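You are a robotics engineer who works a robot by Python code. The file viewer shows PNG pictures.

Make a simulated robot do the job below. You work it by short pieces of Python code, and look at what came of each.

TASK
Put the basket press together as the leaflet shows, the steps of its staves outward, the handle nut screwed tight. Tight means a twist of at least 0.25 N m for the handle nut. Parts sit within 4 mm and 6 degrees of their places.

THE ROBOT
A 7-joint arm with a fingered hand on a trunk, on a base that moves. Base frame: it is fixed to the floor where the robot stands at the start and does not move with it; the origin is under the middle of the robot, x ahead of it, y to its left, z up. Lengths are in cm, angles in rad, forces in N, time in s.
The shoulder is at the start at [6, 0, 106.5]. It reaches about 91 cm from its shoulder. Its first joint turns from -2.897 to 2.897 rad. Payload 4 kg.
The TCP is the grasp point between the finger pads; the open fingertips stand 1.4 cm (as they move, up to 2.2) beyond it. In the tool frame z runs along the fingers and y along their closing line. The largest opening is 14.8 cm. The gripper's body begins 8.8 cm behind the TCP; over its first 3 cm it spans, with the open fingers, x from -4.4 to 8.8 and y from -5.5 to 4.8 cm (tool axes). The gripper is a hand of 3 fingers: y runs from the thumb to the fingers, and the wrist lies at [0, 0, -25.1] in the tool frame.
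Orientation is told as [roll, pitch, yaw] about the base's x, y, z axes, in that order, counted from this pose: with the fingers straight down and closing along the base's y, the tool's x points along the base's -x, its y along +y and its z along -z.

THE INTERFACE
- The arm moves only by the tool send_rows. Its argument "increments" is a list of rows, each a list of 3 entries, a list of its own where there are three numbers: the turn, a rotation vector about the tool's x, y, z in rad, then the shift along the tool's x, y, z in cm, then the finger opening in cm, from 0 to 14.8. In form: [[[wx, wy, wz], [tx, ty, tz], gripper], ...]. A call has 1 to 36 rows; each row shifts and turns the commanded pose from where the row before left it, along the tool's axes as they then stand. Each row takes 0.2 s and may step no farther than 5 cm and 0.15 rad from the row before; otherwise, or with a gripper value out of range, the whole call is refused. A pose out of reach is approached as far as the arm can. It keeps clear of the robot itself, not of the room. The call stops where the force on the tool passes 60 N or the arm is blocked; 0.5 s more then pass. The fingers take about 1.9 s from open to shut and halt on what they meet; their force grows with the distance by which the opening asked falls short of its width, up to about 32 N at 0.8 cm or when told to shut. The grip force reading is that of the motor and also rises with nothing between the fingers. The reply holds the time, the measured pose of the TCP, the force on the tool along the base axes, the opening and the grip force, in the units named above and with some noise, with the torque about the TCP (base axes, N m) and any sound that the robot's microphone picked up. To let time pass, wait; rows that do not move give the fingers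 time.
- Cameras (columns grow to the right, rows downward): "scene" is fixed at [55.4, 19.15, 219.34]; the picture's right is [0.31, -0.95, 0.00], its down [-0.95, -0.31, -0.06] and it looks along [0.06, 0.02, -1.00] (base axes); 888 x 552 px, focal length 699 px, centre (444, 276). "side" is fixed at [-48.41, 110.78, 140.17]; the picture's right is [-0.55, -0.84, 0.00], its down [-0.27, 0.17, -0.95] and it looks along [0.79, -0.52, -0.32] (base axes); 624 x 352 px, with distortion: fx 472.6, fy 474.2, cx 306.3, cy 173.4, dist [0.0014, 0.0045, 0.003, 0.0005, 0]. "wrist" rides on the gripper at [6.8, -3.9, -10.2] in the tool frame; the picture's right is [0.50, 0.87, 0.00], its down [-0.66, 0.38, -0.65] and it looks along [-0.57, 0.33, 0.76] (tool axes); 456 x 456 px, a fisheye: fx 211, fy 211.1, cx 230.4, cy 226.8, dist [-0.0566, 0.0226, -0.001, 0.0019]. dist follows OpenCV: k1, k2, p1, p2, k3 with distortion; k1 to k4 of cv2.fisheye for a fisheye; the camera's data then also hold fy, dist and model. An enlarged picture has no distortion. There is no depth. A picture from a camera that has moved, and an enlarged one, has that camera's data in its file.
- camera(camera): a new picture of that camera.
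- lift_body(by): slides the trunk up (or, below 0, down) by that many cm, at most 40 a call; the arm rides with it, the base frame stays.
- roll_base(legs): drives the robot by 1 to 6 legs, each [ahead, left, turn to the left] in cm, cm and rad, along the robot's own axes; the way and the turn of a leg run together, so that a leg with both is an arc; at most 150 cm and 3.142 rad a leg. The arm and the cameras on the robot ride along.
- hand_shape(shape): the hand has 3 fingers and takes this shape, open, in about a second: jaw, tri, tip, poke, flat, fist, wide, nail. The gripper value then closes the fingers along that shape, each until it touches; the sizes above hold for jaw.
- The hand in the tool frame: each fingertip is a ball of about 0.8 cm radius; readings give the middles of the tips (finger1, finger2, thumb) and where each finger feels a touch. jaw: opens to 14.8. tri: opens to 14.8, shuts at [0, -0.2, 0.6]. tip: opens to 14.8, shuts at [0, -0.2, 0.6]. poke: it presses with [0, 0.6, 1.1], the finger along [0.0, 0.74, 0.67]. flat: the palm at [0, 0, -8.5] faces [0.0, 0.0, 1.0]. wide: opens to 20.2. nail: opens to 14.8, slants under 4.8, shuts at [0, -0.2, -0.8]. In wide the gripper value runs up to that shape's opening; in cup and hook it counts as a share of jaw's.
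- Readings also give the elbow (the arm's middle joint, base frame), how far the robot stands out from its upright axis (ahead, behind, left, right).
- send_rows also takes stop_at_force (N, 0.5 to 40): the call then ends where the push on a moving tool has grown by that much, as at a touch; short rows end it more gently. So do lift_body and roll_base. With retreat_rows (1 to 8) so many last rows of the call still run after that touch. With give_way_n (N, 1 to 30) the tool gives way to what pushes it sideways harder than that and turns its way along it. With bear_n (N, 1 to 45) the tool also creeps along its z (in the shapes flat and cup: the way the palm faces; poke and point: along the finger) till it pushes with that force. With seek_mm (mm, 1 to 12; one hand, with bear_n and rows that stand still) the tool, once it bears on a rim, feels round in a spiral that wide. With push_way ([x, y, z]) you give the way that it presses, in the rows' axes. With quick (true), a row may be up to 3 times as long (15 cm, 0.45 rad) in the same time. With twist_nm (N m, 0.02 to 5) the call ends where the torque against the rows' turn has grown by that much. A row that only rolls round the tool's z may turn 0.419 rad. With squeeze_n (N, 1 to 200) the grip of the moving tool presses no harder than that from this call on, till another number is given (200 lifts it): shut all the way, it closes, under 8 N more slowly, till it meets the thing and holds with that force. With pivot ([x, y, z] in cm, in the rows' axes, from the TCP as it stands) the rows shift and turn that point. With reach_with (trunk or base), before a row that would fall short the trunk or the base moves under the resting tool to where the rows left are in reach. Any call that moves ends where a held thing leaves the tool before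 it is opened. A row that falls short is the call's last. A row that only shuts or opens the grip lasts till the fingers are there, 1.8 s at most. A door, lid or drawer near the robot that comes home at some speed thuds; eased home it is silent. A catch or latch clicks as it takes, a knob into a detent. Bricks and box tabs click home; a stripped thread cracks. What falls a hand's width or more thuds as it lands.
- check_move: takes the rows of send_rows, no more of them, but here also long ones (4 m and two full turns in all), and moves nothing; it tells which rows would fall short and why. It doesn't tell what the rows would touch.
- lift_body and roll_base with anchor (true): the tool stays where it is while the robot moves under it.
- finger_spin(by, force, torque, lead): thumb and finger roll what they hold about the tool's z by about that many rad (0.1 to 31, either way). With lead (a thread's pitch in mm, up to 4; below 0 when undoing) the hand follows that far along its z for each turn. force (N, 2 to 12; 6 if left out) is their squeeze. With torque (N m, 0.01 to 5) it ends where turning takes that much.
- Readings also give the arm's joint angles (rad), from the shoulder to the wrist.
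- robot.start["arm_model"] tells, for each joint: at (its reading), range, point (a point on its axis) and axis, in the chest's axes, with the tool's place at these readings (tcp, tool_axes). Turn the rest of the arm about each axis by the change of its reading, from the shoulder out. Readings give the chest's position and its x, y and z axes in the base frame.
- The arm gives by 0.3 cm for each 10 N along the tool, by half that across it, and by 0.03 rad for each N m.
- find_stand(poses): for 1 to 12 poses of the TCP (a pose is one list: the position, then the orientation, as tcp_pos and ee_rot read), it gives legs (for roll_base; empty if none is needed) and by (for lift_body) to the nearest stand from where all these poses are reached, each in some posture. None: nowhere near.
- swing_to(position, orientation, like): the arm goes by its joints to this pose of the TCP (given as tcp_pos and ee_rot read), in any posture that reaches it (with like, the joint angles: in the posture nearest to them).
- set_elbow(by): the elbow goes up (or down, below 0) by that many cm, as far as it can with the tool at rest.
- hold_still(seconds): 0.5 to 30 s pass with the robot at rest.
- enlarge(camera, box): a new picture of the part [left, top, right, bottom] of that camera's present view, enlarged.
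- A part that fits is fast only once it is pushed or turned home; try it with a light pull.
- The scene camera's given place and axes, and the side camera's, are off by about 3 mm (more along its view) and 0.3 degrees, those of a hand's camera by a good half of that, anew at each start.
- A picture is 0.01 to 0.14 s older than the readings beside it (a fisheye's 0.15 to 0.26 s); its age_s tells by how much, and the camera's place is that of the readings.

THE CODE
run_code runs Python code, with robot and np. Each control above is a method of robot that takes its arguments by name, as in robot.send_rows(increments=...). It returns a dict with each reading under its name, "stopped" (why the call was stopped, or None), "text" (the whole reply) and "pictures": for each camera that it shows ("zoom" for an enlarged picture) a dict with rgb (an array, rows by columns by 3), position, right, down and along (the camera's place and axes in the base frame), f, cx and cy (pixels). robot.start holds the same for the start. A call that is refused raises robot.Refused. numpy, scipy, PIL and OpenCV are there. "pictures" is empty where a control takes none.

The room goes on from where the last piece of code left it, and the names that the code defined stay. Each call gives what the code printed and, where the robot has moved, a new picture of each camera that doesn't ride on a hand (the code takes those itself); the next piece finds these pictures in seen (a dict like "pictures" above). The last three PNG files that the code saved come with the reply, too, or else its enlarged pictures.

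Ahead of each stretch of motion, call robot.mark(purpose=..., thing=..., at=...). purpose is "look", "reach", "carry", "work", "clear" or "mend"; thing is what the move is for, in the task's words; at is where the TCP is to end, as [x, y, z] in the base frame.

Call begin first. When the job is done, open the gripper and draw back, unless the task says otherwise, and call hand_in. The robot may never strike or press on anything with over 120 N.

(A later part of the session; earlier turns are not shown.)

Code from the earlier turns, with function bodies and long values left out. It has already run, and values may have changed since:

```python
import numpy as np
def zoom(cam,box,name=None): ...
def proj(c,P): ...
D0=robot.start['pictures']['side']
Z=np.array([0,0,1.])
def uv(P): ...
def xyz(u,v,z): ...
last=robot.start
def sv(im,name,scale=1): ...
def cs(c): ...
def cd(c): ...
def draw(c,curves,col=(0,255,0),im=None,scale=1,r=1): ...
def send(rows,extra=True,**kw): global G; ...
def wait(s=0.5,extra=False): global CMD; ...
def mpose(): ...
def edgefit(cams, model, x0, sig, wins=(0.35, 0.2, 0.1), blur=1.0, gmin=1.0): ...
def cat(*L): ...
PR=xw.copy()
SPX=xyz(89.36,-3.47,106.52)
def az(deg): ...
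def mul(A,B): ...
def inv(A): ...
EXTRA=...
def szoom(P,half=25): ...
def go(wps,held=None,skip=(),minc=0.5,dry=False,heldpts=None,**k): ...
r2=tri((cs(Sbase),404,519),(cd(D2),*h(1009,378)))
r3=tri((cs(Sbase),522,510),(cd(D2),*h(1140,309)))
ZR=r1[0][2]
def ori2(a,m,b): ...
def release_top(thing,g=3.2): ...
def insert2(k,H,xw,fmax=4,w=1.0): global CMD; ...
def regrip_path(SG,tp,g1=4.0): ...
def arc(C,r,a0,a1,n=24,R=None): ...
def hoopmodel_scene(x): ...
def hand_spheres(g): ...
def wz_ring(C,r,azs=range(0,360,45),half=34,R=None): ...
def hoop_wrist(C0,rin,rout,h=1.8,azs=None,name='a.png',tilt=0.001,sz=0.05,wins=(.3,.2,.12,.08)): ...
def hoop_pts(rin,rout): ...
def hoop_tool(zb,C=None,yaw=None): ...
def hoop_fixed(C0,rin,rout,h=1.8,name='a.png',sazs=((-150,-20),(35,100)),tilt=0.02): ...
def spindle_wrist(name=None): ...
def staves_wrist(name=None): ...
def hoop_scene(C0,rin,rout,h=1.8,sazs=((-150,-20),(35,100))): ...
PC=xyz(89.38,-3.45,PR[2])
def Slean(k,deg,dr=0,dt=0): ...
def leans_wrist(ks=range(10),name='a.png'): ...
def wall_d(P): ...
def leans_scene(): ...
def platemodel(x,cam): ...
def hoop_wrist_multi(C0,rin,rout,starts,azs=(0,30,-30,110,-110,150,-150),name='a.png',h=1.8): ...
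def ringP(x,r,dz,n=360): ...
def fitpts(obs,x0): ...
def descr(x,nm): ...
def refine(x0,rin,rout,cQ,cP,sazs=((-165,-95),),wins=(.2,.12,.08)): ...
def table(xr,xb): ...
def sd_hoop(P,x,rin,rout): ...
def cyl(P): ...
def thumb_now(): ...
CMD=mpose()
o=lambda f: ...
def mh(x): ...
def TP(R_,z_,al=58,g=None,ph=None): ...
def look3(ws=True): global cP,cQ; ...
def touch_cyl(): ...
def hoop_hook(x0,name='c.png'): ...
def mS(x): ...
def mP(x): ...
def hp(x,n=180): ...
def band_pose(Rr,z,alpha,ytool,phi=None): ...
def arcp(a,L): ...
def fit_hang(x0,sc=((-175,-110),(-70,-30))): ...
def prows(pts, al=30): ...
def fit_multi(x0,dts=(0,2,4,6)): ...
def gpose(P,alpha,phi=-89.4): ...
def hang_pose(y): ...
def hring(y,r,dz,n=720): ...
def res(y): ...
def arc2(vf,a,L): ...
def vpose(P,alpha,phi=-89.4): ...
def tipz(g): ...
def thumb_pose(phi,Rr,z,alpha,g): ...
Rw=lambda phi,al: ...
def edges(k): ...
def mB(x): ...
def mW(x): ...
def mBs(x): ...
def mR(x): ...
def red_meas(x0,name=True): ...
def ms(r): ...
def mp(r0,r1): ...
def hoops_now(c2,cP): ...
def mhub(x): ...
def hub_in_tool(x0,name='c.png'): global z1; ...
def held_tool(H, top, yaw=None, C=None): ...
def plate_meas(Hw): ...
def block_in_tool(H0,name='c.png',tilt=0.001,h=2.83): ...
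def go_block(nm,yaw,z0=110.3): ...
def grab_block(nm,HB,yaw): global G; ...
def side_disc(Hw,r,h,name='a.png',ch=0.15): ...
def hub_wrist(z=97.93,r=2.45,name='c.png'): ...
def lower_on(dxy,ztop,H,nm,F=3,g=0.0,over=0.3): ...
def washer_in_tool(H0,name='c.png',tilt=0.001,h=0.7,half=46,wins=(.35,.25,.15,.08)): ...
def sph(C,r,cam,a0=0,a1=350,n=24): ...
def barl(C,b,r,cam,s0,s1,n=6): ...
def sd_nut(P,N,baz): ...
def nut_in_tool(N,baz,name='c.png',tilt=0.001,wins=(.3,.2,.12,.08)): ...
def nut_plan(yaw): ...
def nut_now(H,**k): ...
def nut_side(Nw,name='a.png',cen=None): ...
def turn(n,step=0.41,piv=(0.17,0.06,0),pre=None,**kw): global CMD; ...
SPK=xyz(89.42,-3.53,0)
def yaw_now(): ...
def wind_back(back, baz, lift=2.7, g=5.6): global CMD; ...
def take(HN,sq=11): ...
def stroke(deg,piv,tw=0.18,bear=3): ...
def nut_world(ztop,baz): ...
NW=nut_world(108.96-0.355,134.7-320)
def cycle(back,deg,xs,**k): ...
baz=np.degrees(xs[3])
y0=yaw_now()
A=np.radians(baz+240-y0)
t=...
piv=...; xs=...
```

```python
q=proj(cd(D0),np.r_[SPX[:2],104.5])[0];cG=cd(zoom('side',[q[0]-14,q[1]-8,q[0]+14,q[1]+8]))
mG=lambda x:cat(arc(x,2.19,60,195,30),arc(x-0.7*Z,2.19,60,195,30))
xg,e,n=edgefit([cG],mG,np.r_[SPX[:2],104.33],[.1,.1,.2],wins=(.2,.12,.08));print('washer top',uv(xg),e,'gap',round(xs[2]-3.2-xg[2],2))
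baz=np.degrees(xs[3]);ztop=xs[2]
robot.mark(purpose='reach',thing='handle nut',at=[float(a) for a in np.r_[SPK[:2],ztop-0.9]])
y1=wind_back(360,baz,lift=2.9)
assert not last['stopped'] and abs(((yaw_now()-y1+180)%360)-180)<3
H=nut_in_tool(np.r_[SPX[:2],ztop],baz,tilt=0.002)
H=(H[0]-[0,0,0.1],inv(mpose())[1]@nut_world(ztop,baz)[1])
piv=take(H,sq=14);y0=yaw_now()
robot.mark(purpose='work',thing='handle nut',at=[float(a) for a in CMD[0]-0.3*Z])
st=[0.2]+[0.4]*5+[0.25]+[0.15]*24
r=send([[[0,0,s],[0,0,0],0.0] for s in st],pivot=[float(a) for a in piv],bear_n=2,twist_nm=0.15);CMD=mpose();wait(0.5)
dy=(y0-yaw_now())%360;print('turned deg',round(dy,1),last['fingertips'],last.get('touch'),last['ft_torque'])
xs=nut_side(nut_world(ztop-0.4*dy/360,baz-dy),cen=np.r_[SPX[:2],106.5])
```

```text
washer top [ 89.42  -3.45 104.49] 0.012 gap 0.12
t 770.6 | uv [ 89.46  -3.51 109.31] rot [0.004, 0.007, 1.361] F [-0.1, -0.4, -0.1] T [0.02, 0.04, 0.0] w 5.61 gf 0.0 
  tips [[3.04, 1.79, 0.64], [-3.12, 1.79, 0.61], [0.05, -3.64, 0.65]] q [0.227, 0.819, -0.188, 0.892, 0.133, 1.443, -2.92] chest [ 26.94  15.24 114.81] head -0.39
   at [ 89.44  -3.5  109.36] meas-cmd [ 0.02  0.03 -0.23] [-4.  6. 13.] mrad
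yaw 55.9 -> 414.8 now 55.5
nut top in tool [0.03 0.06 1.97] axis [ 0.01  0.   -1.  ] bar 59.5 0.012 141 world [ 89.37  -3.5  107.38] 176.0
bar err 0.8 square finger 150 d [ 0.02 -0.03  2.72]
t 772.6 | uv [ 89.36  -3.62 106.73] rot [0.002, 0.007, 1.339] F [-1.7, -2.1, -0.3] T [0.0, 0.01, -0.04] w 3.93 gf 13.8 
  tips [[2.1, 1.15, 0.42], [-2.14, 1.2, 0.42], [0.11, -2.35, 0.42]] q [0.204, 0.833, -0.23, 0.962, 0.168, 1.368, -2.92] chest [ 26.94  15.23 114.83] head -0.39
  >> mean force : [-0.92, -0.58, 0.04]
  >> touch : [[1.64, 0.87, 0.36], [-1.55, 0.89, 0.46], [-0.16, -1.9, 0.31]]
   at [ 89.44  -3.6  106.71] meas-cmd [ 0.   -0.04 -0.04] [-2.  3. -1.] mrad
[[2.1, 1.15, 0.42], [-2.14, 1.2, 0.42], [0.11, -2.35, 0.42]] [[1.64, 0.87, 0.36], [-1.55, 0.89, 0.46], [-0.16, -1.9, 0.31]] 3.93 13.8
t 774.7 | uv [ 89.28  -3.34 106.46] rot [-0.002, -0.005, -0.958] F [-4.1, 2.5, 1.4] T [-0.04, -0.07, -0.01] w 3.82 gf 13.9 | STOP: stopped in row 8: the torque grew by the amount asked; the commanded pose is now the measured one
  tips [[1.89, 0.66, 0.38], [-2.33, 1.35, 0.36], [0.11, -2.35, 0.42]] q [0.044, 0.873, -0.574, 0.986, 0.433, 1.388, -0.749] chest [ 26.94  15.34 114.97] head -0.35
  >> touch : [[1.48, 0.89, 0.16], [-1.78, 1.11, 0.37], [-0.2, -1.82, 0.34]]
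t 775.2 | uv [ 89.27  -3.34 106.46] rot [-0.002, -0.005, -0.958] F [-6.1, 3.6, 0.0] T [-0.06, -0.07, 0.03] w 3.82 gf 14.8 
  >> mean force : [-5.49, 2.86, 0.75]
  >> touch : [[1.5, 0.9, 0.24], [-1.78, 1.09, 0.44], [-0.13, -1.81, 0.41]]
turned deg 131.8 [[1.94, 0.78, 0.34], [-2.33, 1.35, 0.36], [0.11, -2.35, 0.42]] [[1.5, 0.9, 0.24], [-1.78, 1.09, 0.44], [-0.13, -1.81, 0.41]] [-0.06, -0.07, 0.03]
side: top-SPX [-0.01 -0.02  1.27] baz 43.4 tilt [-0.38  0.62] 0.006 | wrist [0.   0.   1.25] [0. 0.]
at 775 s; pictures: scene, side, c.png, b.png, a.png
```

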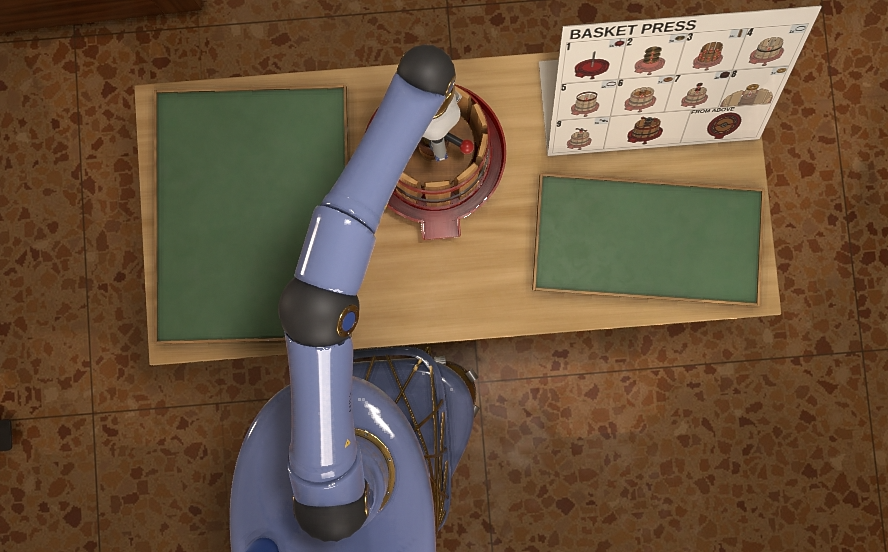

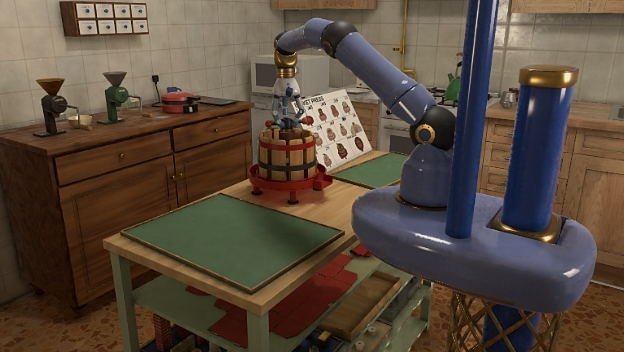

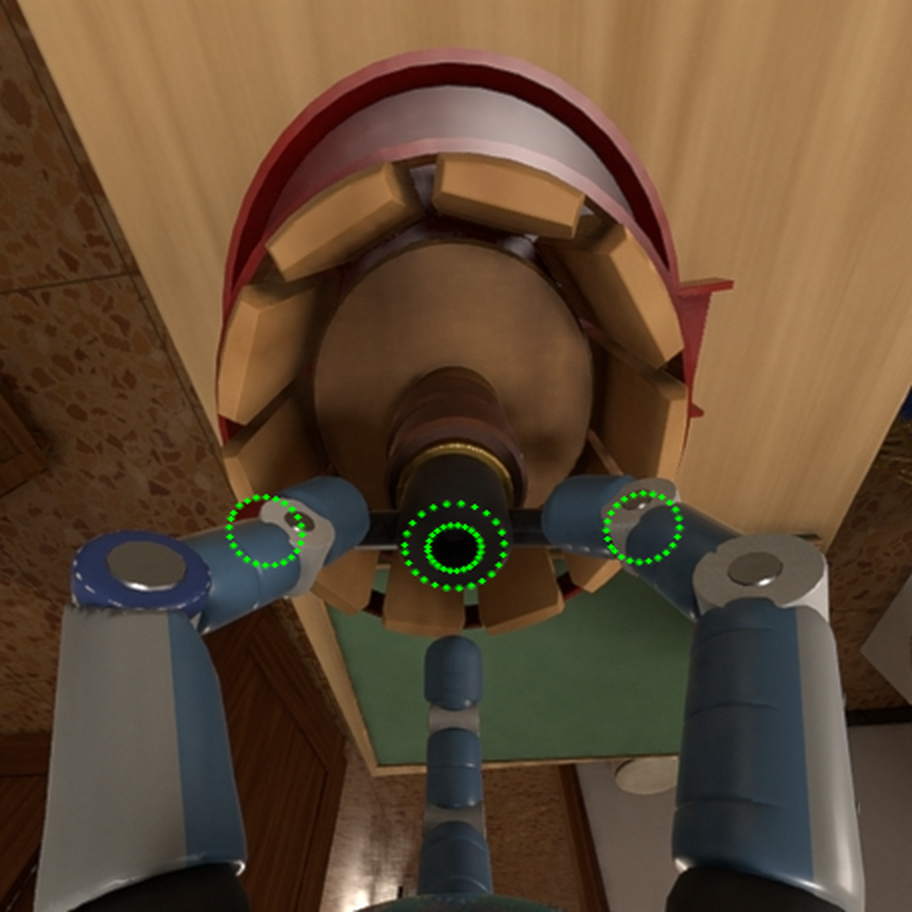

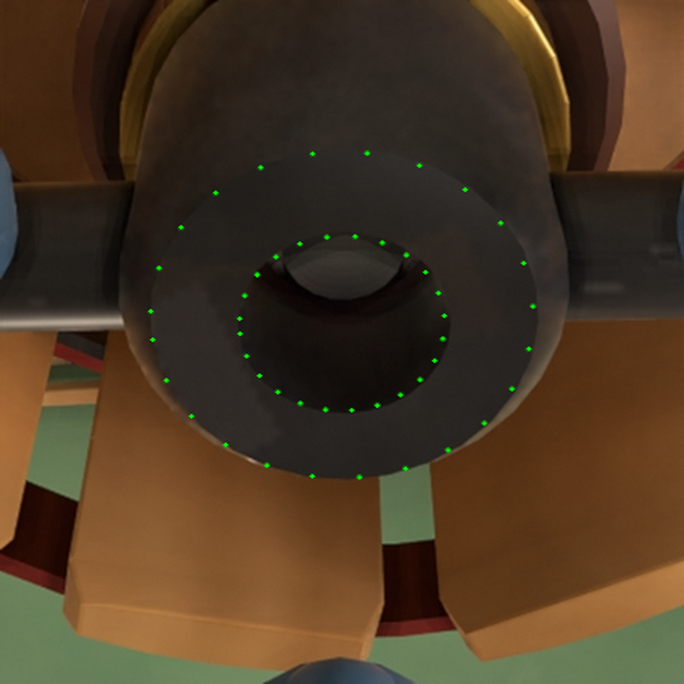

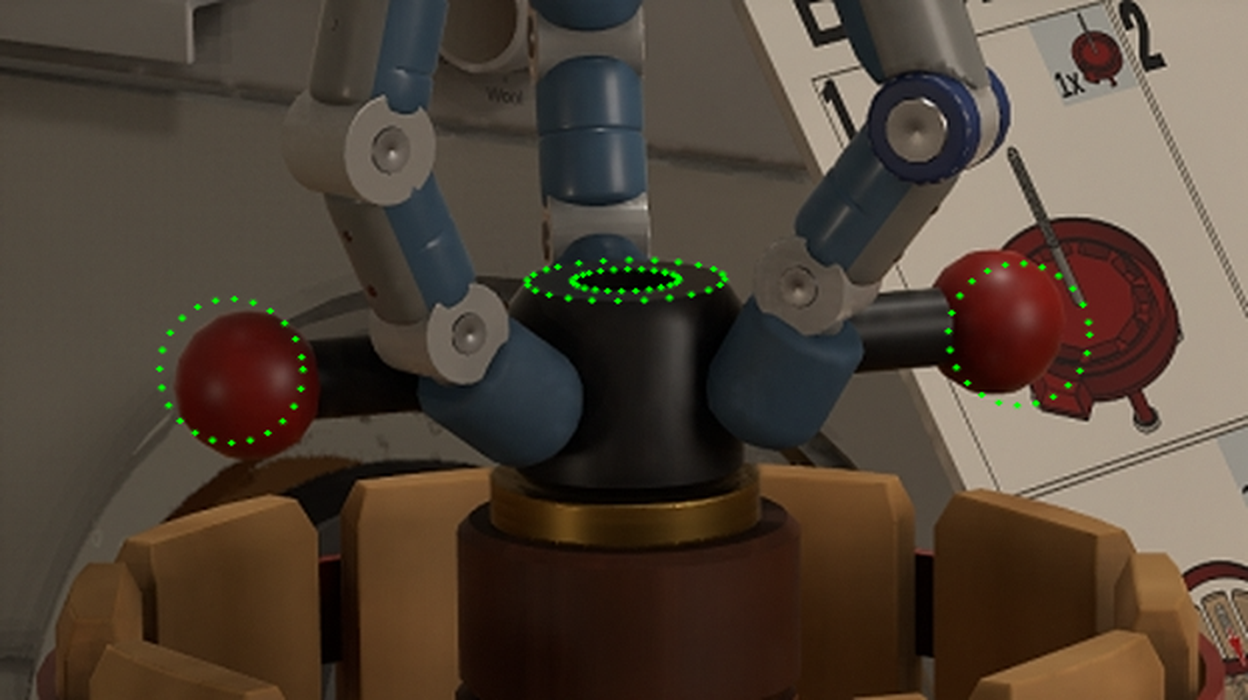

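```python
print(last['text'])
xs=nut_side(nut_world(106.4+1.28,60),cen=np.r_[SPX[:2],106.5])
HN=nut_in_tool(xs[:3],np.degrees(xs[3]),tilt=0.002)
cP=cs(szoom(np.r_[PC[:2],92],90))
sv(draw(cP,[arc(PR,10.75,0,355,60)[0],arc(np.r_[PR[:2],ZR],13.35,0,355,72)[0],np.array([r2[0],r3[0]])]),'b.png',1.5)
print(yaw_now())
```

```text
time_s: 775.2
tcp_pos: [83.78, 31.0, 106.46]
ee_rot: [-0.002, -0.005, -0.958]
contact_force: [-6.1, 3.6, 0.0]
mean force: [-5.49, 2.86, 0.75]
ft_torque: [-0.06, -0.07, 0.03]
gripper_width: 3.82
grip_force: 14.8
shape: jaw
fingertips: [[1.94, 0.78, 0.34], [-2.33, 1.35, 0.36], [0.11, -2.35, 0.42]]
touch: [[1.5, 0.9, 0.24], [-1.78, 1.09, 0.44], [-0.13, -1.81, 0.41]]
joint angles: [0.044, 0.873, -0.574, 0.988, 0.433, 1.388, -0.749]
elbow: [51.47, 34.01, 134.2]
trunk travel left (down, up): [-58.3, 0.7]
robot x, y, heading: [19.25, 24.5, 0.383]
stands out: [67.7, 34.3, 33.7, 27.7]
chest position: [19.04, 24.45, 114.98]
chest axes: [[0.9267, 0.3757, 0.0003], [-0.3757, 0.9267, -0.0006], [-0.0005, 0.0004, 1.0]]
side: top-SPX [-0.01 -0.    1.27] baz 57.0 tilt [ 0.1  -0.03] 0.004 | wrist [0.   0.   1.28] [0. 0.]
nut top in tool [-0.27  0.13 -1.12] axis [-0.01 -0.   -1.  ] bar 46.2 0.008 128 world [ 89.46  -3.54 107.62] 56.4
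Traceback (most recent call last):
  File "code270", line 5, in <module>
    sv(draw(cP,[arc(PR,10.75,0,355,60)[0],arc(np.r_[PR[:2],ZR],13.35,0,355,72)[0],np.array([r2[0],r3[0]])]),'b.png',1.5)
                ~~~^^^^^^^^^^^^^^^^^^^
  File "code137", line 5, in arc
    return np.array(C)+P,T
           ~~~~~~~~~~~^~
ValueError: operands could not be broadcast together with shapes (4,) (60,3)
at 775 s; pictures: a.png, c.png, b.png
```

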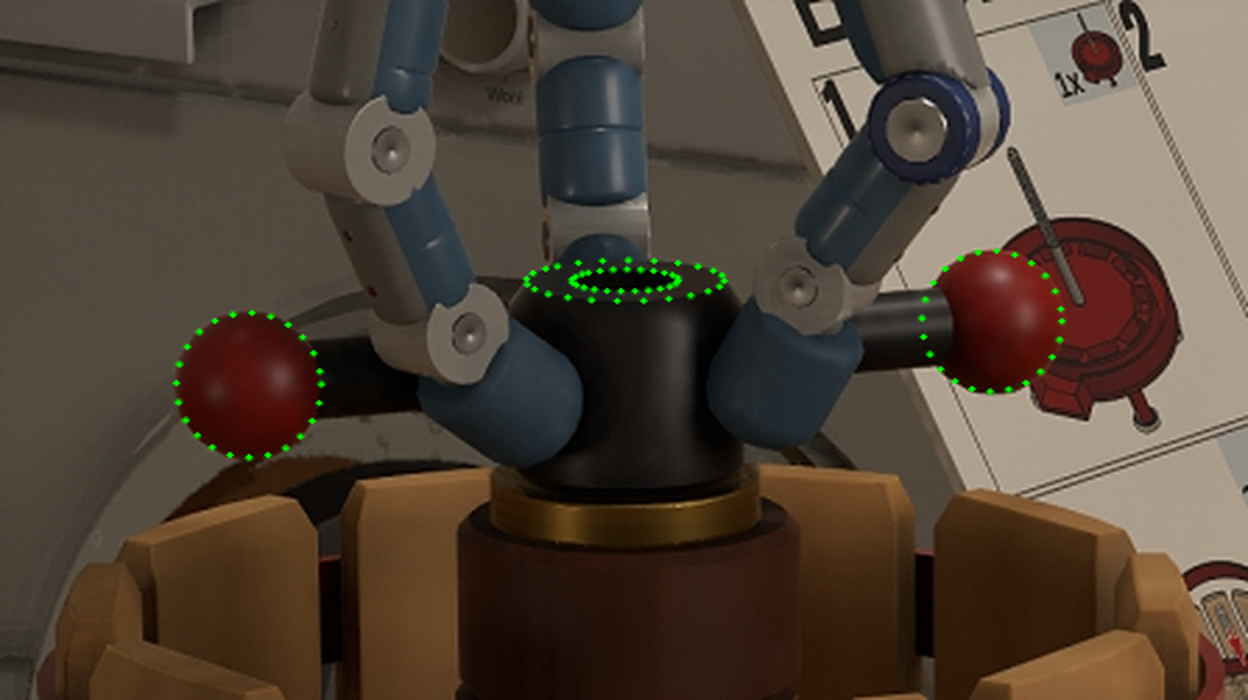

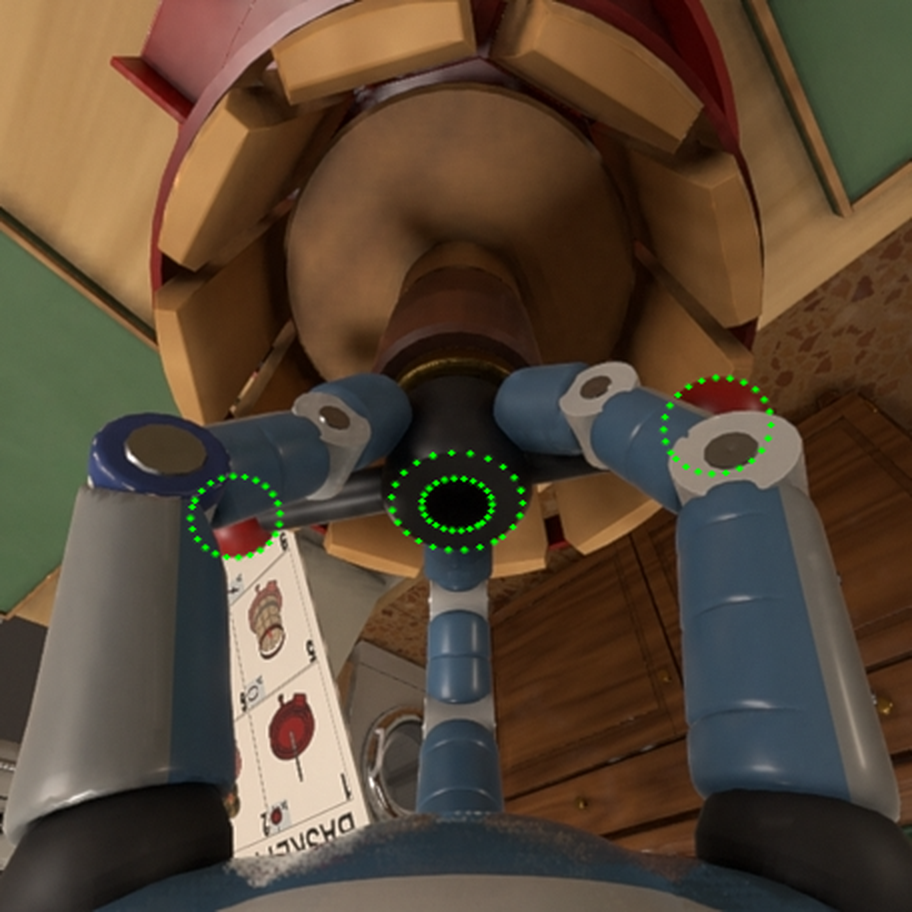

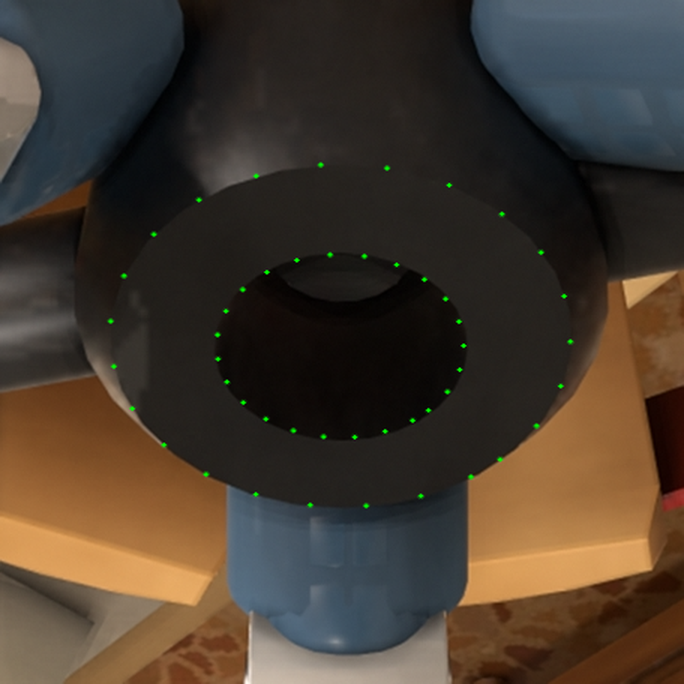

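```python
cP=cs(szoom(np.r_[PC[:2],90],95))
sv(draw(cP,[arc(np.r_[PR[:2],ZR],13.35,0,355,72)[0],np.array([r2[0],r3[0]])]),'b.png',1.5)
print(yaw_now(),last.get('sound'))
q=proj(cd(D0),PR[:3]+Z*6)[0];cQ=cd(zoom('side',[q[0]-78,q[1]-44,q[0]+78,q[1]+44]));sv(draw(cQ,[arc(np.r_[PR[:2],ZR],13.35,40,215,40)[0],np.array([r2[0],r3[0]])]),'a.png',2)
```

```text
-77.44117125822359 None
at 775 s; pictures: b.png, a.png
```

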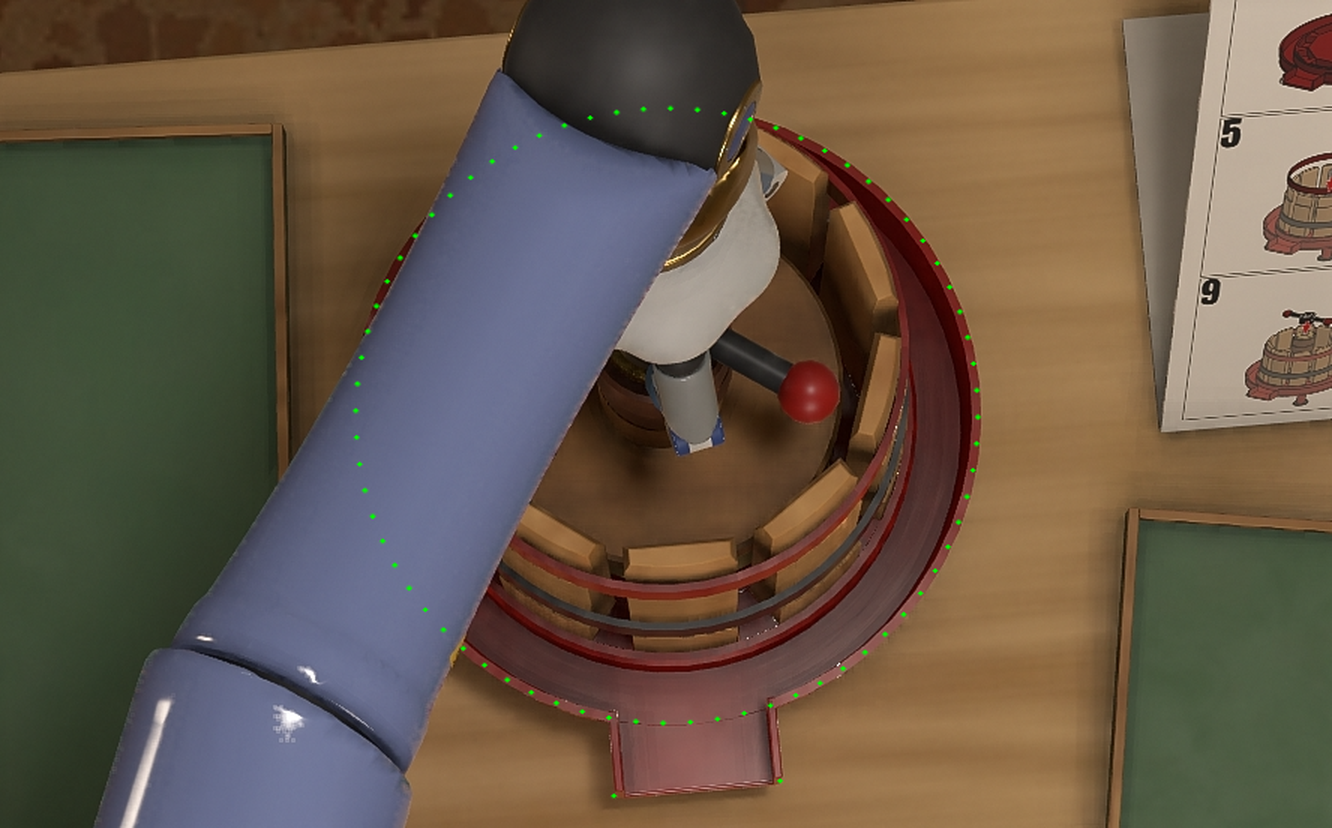

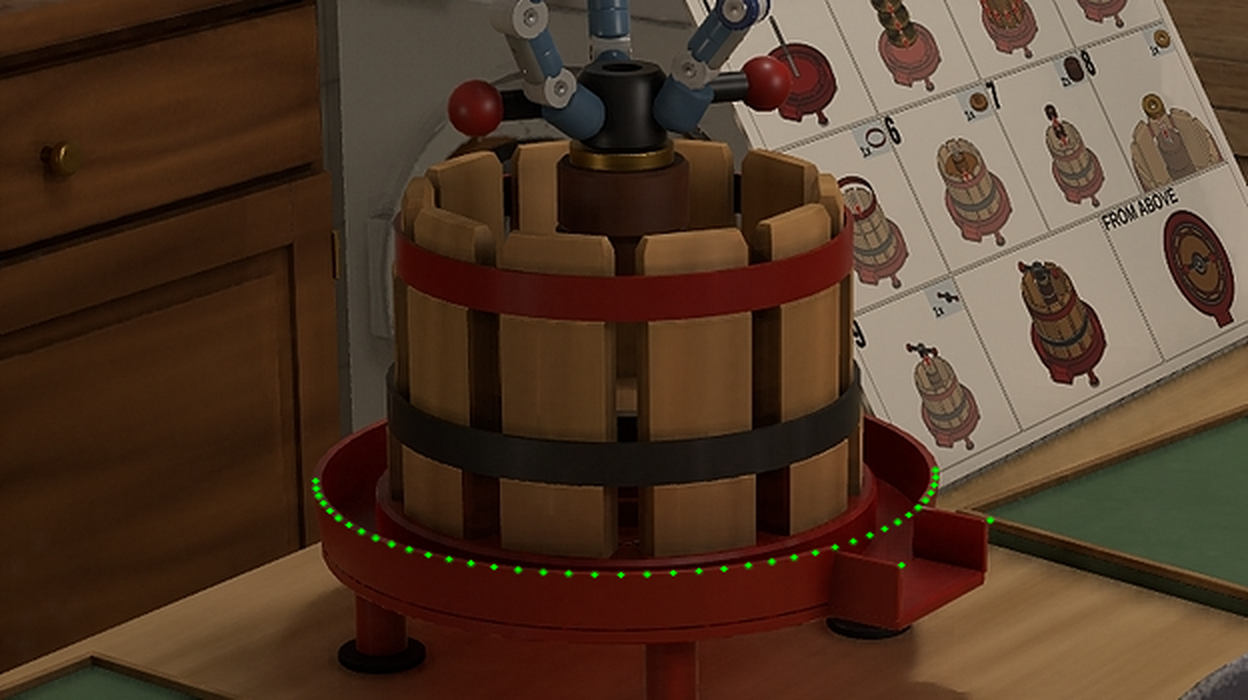

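```python
robot.mark(purpose='work',thing='handle nut',at=[float(a) for a in CMD[0]])
d=CMD[1].T@np.array([-0.10,0.05,0.0]);y0=yaw_now()
rows=[[[0,0,0.025],[float(d[0]),float(d[1]),0],0.0]]+[[[0,0,0.025],[0,0,0],0.0]]*11
r=send(rows,twist_nm=0.36);Ts=[]
wait(0.5);Ts.append(last['ft_torque'])
print('turned',round((y0-yaw_now()+180)%360-180,1),Ts,last['fingertips'],last.get('touch'),last.get('sound'))
xs=nut_side(nut_world(xs[2],np.degrees(xs[3])-1),cen=np.r_[SPX[:2],106.5])
```

```text
t 778.4 | uv [ 89.17  -3.28 106.42] rot [-0.005, -0.006, -1.131] F [-2.2, 0.3, 0.0] T [-0.04, -0.05, 0.29] w 3.78 gf 14.0 | STOP: stopped in row 10: the torque grew by the amount asked; the commanded pose is now the measured one
  tips [[1.94, 0.78, 0.34], [-2.44, 1.25, 0.5], [0.01, -2.12, 0.38]] q [0.03, 0.874, -0.599, 0.993, 0.449, 1.391, -0.585] chest [ 26.96  15.27 114.98] head -0.39
  >> touch : [[1.56, 1.08, 0.13], [-1.91, 1.02, 0.45], [-0.22, -1.59, 0.3]]
t 778.9 | uv [ 89.17  -3.28 106.42] rot [-0.005, -0.006, -1.131] F [-2.2, -0.2, 0.1] T [-0.07, -0.04, 0.24] w 3.76 gf 13.6 
  >> mean force : [-2.11, -0.05, 0.1]
  >> touch : [[1.55, 1.08, 0.18], [-1.99, 1.02, 0.48], [-0.2, -1.59, 0.41]]
turned 9.8 [[-0.07, -0.04, 0.24]] [[1.9, 0.69, 0.35], [-2.44, 1.25, 0.5], [-0.02, -2.15, 0.35]] [[1.55, 1.08, 0.18], [-1.99, 1.02, 0.48], [-0.2, -1.59, 0.41]] None
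side: top-SPX [-0.01 -0.    1.26] baz 51.7 tilt [ 0.08 -0.  ] 0.005 | wrist [0.   0.   1.27] [0. 0.]
at 779 s; pictures: scene, side, a.png
```

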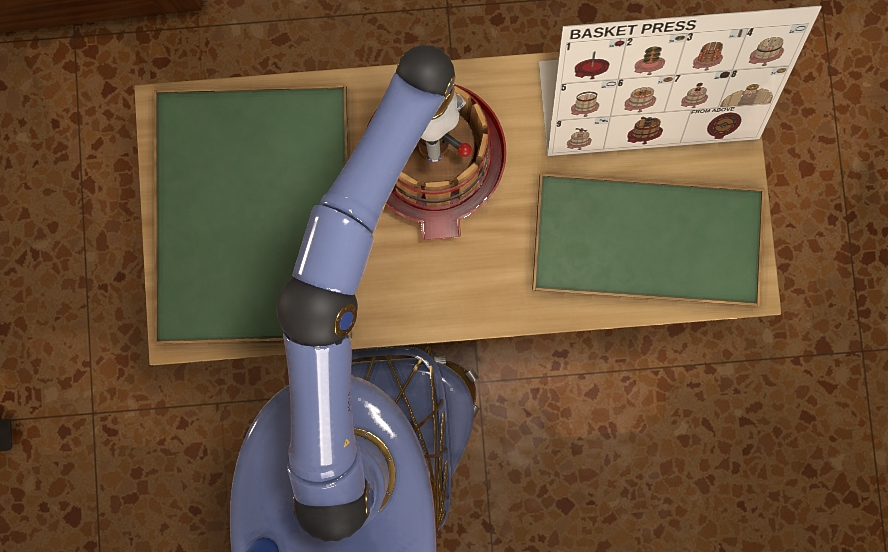

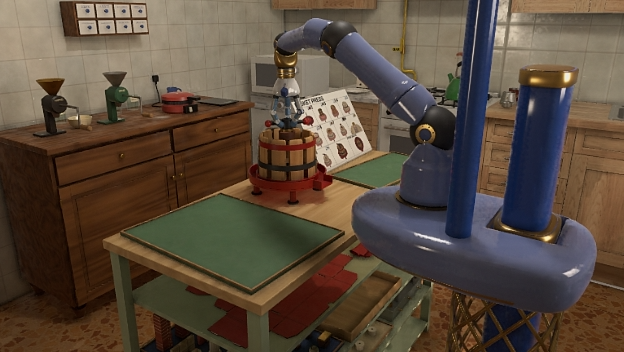

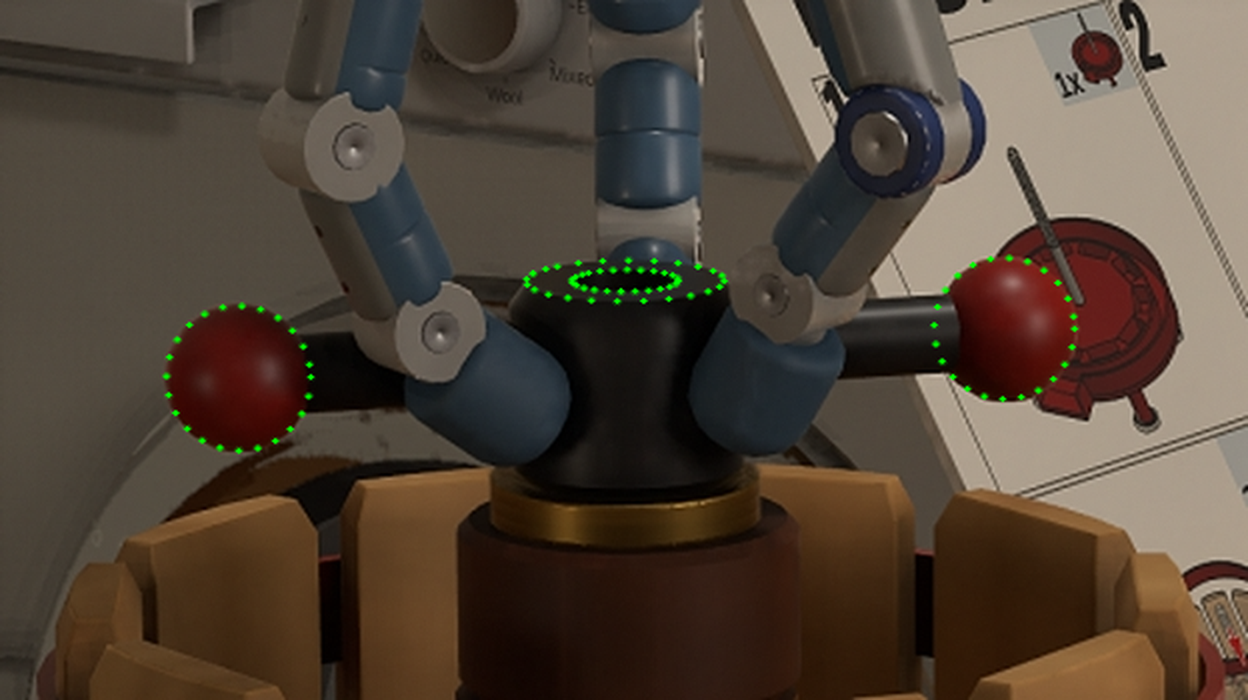

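```python
y0=yaw_now()
r=send([[[0,0,0.021],[0,0,0],0.0]]*4+[[[0,0,0],[0,0,0],0.0]]*2,twist_nm=0.26);Ts=[last['ft_torque']]
wait(0.5);Ts.append(last['ft_torque'])
print('turned',round((y0-yaw_now()+180)%360-180,1),Ts,last['fingertips'],last.get('touch'),last.get('sound'))
xs=nut_side(nut_world(xs[2],np.degrees(xs[3])-1),cen=np.r_[SPX[:2],106.5])
```

```text
t 781.4 | uv [ 89.18  -3.29 106.4 ] rot [-0.002, -0.007, -1.214] F [-3.2, -0.4, -0.3] T [-0.03, -0.02, 0.42] w 3.85 gf 13.9 
  tips [[1.98, 0.67, 0.35], [-2.2, 1.35, 0.42], [0.0, -2.07, 0.27]] q [0.023, 0.876, -0.613, 0.998, 0.457, 1.388, -0.508] chest [ 26.96  15.27 114.98] head -0.39
  >> mean force : [-2.59, -0.37, -0.03]
  >> touch : [[1.93, 1.08, 0.04], [-1.95, 0.99, 0.36], [-0.26, -1.47, 0.31]]
   at [ 89.22  -3.22 106.41] meas-cmd [-0.02  0.08  0.01] [-1. -3.  1.] mrad
t 781.9 | uv [ 89.19  -3.28 106.4 ] rot [-0.002, -0.007, -1.214] F [-2.5, 0.2, 0.5] T [-0.02, -0.04, 0.43] w 3.89 gf 14.0 
  >> mean force : [-2.76, -0.32, -0.13]
  >> touch : [[1.91, 1.08, 0.15], [-1.93, 1.08, 0.44], [-0.11, -1.57, 0.31]]
turned 4.7 [[-0.03, -0.02, 0.42], [-0.02, -0.04, 0.43]] [[1.99, 0.57, 0.41], [-2.38, 1.21, 0.37], [0.0, -2.07, 0.27]] [[1.91, 1.08, 0.15], [-1.93, 1.08, 0.44], [-0.11, -1.57, 0.31]] None
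side: top-SPX [-0.01 -0.01  1.26] baz 51.0 tilt [0.06 0.09] 0.005 | wrist [0.   0.   1.26] [0. 0.]
at 782 s; pictures: scene, side, a.png
```

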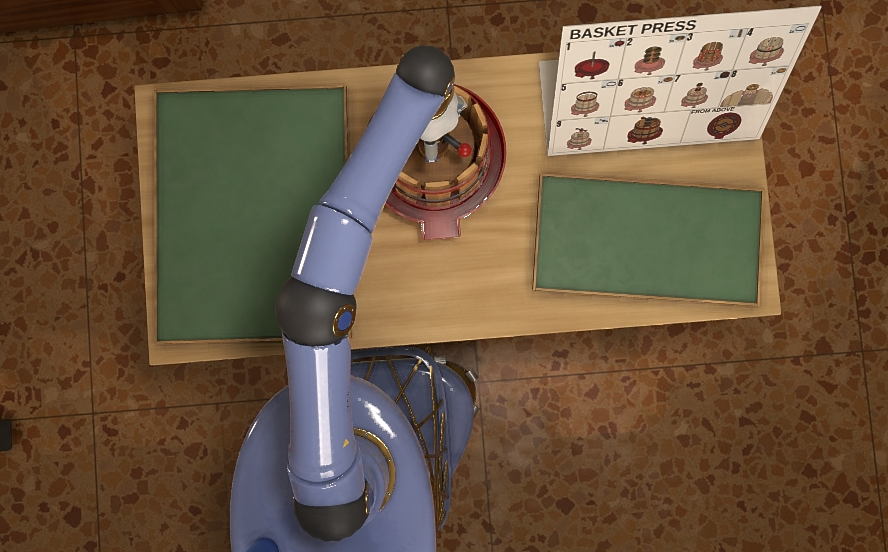

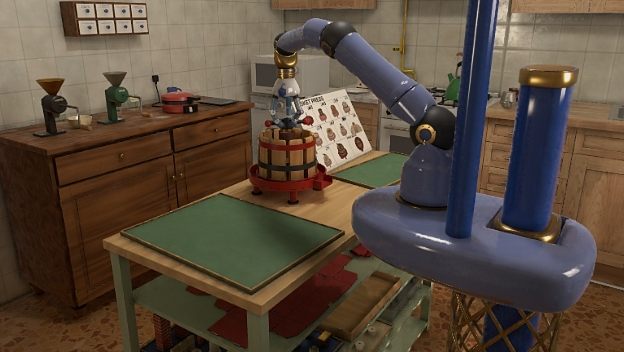

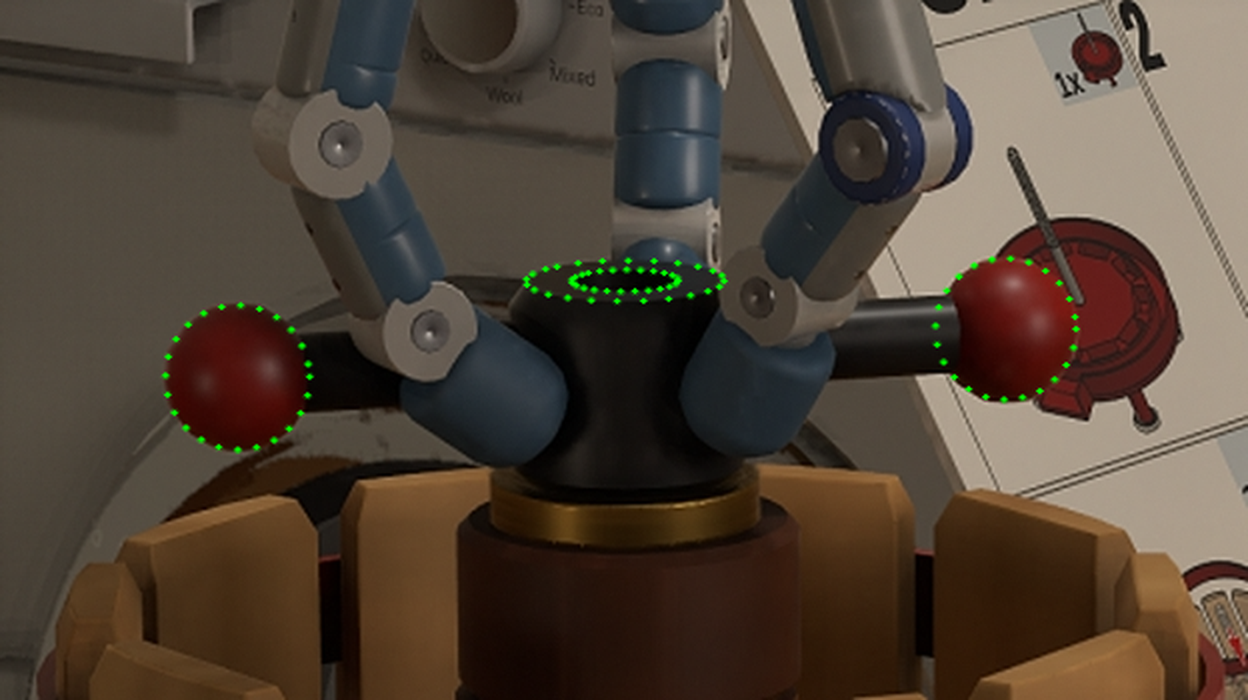

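```python
Pend=xyz(77,13,116)
robot.mark(purpose='clear',thing='handle nut',at=[float(a) for a in Pend])
p,R=CMD;d=R.T@(np.r_[SPK[:2],p[2]]-p)
r=send([[[0,0,-0.06],[0,0,0],0.0],[[0,0,0],[0,0,0],4.7],[[0,0,-0.14],(d*.5).tolist(),5.3],[[0,0,-0.14],(d*.5).tolist(),5.8]])
print(last['fingertips'],last.get('touch'),last['ft_torque'])
xs=nut_side(nut_world(xs[2],np.degrees(xs[3])),cen=np.r_[SPX[:2],106.5])
assert not last.get('touch') and last['gripper_width']>5
EXTRA['nut']=lambda P: sd_nut(P,xs[:3],np.degrees(xs[3]))
p,R=CMD
r=go([(p+7.5*Z,R,6.5,0.4),(Pend,R,9.0)],speed=0.9,minc=0.0)
wait(0.5)
xs=nut_side(nut_world(xs[2],np.degrees(xs[3])),cen=np.r_[SPX[:2],106.5],name='c.png')
look3(False)
```

```text
t 783.7 | uv [ 89.34  -3.47 106.41] rot [-0.009, 0.002, -0.883] F [-0.2, -0.6, 0.3] T [-0.03, -0.04, 0.0] w 5.87 gf 0.1 
  tips [[3.32, 1.89, 0.62], [-3.11, 1.82, 0.68], [0.0, -3.51, 0.55]] q [0.066, 0.874, -0.538, 0.969, 0.405, 1.398, -0.81] chest [ 26.96  15.2  114.83] head -0.39
   at [ 89.28  -3.44 106.44] meas-cmd [-0.17  0.07  0.04] [ 5.  4. -8.] mrad
[[3.32, 1.89, 0.62], [-3.11, 1.82, 0.68], [0.0, -3.51, 0.55]] None [-0.03, -0.04, 0.0]
side: top-SPX [-0.01 -0.01  1.27] baz 51.4 tilt [0.05 0.04] 0.005 | wrist [0.   0.   1.26] [0. 0.]
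9 rows; near: {'hand-blk': (1.6, 0.03), 'hand-nut': (0.18, 0.06)}
t 786.0 | uv [ 77.23  13.18 115.98] rot [-0.004, -0.002, -0.887] F [-0.5, -0.5, -0.2] T [-0.01, 0.01, 0.0] w 8.83 gf 0.1 
  tips [[4.57, 2.61, 0.56], [-4.62, 2.63, 0.57], [0.03, -5.32, 0.52]] q [-0.447, 0.304, -0.609, 1.587, 0.173, 1.309, -0.487] chest [ 26.96  15.22 114.79] head -0.39
   at [ 77.18  13.14 116.01] meas-cmd [0.18 0.14 0.01] [ 0. -5. -7.] mrad
t 786.5 | uv [ 77.18  13.21 115.97] rot [-0.006, -0.002, -0.887] F [-0.2, 0.4, -0.2] T [-0.02, 0.01, -0.01] w 8.83 gf 0.1 
  >> mean force : [0.25, -0.29, -0.19]
side: top-SPX [-0.01 -0.01  1.27] baz 51.5 tilt [0.04 0.03] 0.005 | wrist [0.   0.   1.27] [0. 0.]
at 786 s; pictures: scene, side, c.png, a.png, b.png
```

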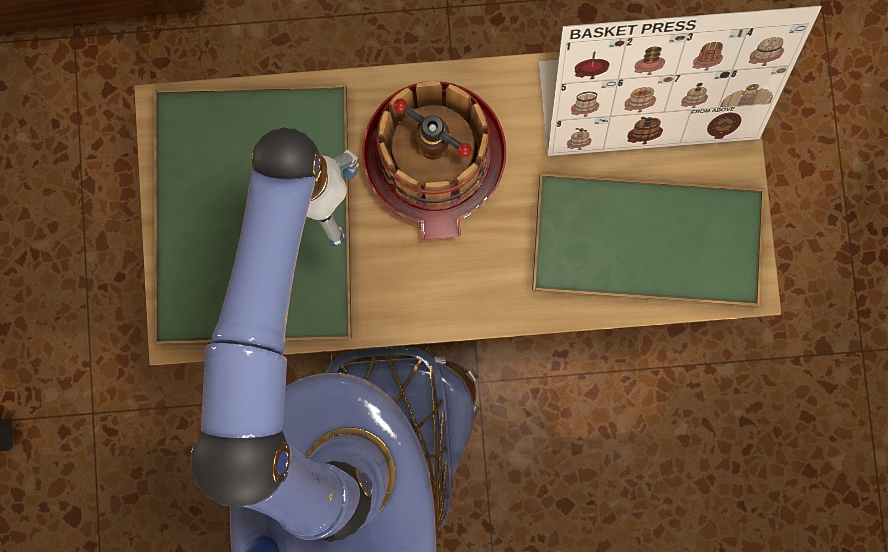

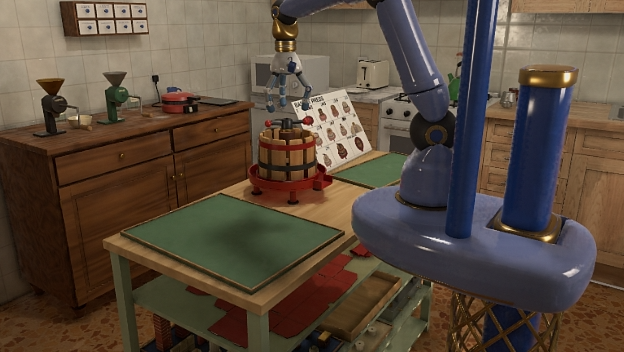

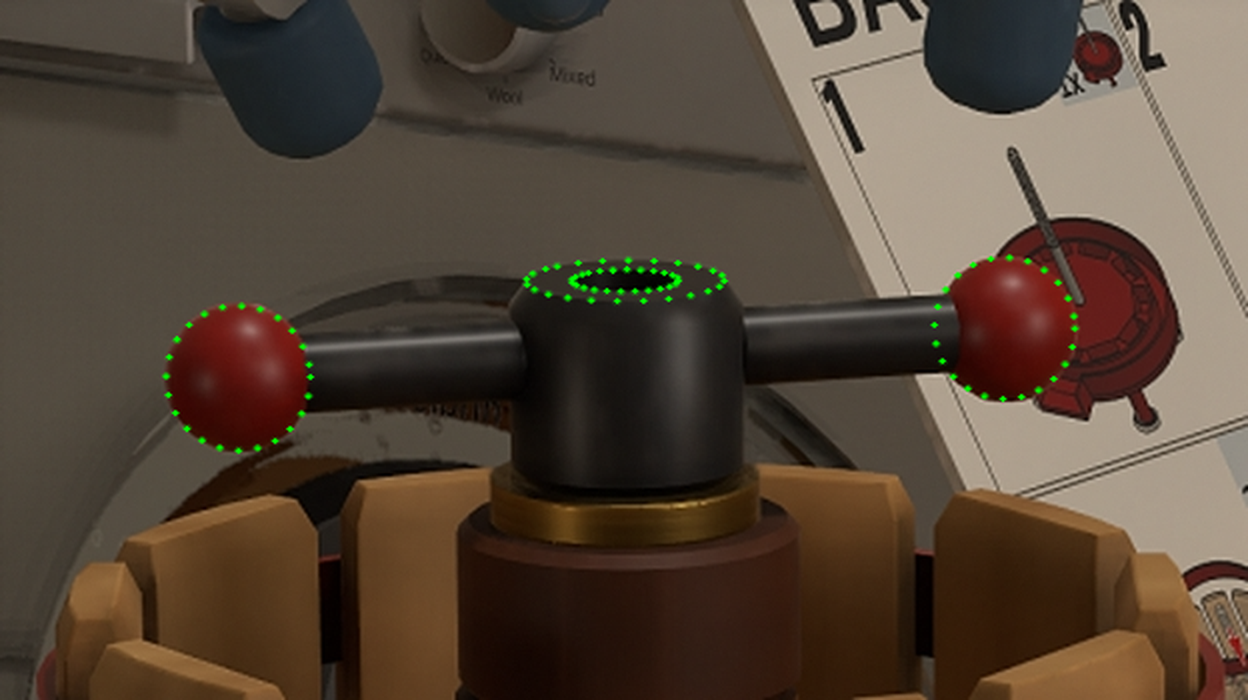

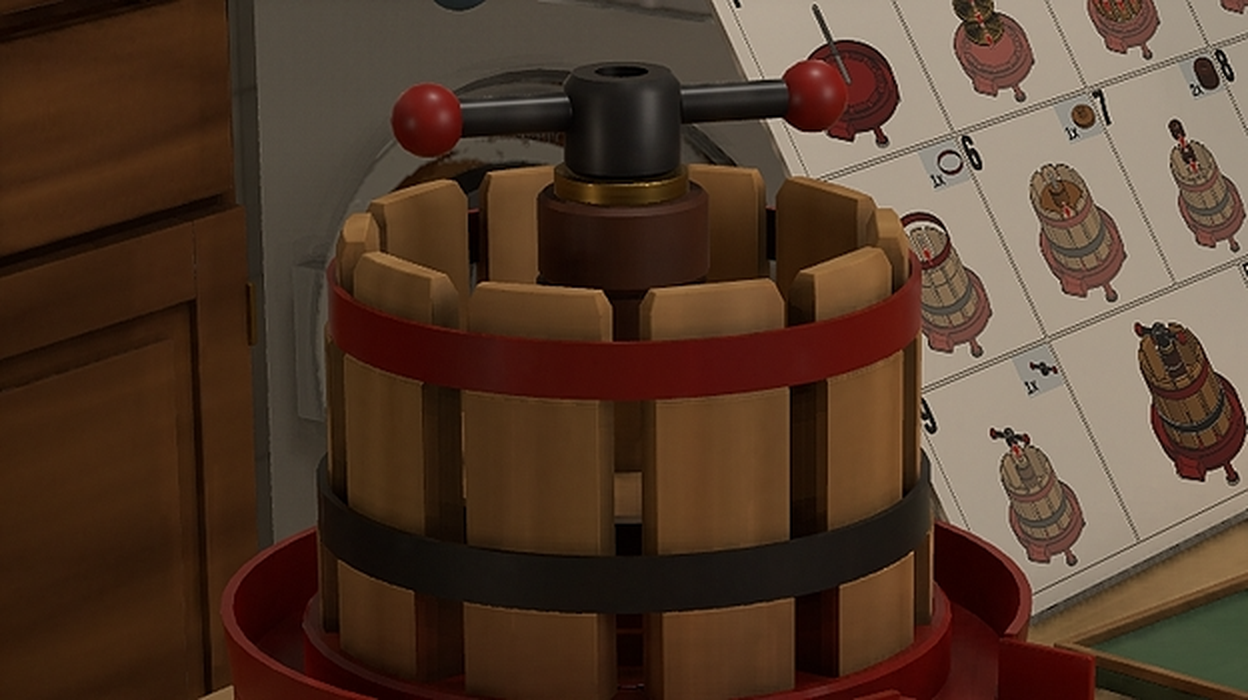

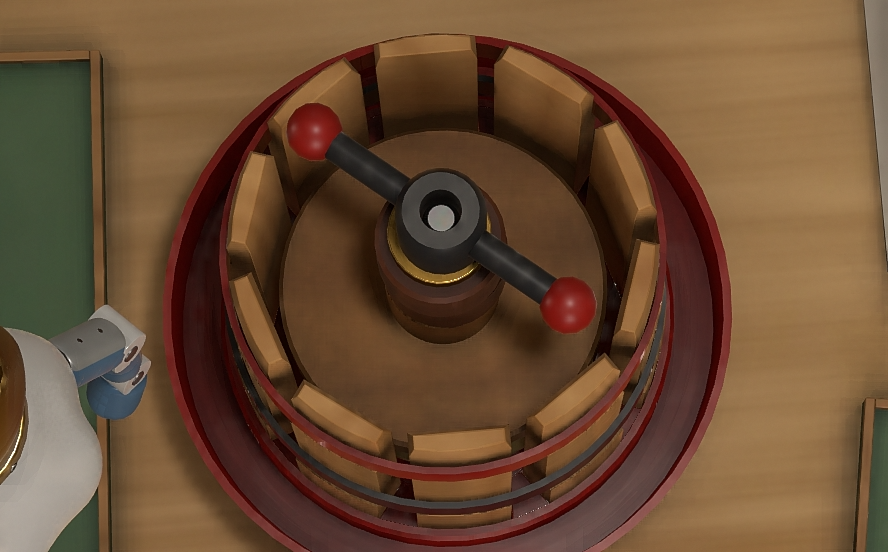

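```python
try: hoops_now(cQ,cP)
except Exception as e: print('hoops',e)
a=zoom('scene',[545,0,825,160]);sv(a['rgb'],'c.png',1.7)
```

```text
red side  bottom centre offset [-0.12  0.04] z 99.44 tilt 0.3 low side az -4.7
red scene bottom centre offset [-0.03  0.  ] z 99.47 tilt 0.0 low side az -110.8
black side  bottom centre offset [-0.    0.03] z 92.6 tilt 0.5 low side az -32.7
black scene bottom centre offset [0.07 0.01] z 92.57 tilt 0.0 low side az 111.5
at 786 s; pictures: c.png
```

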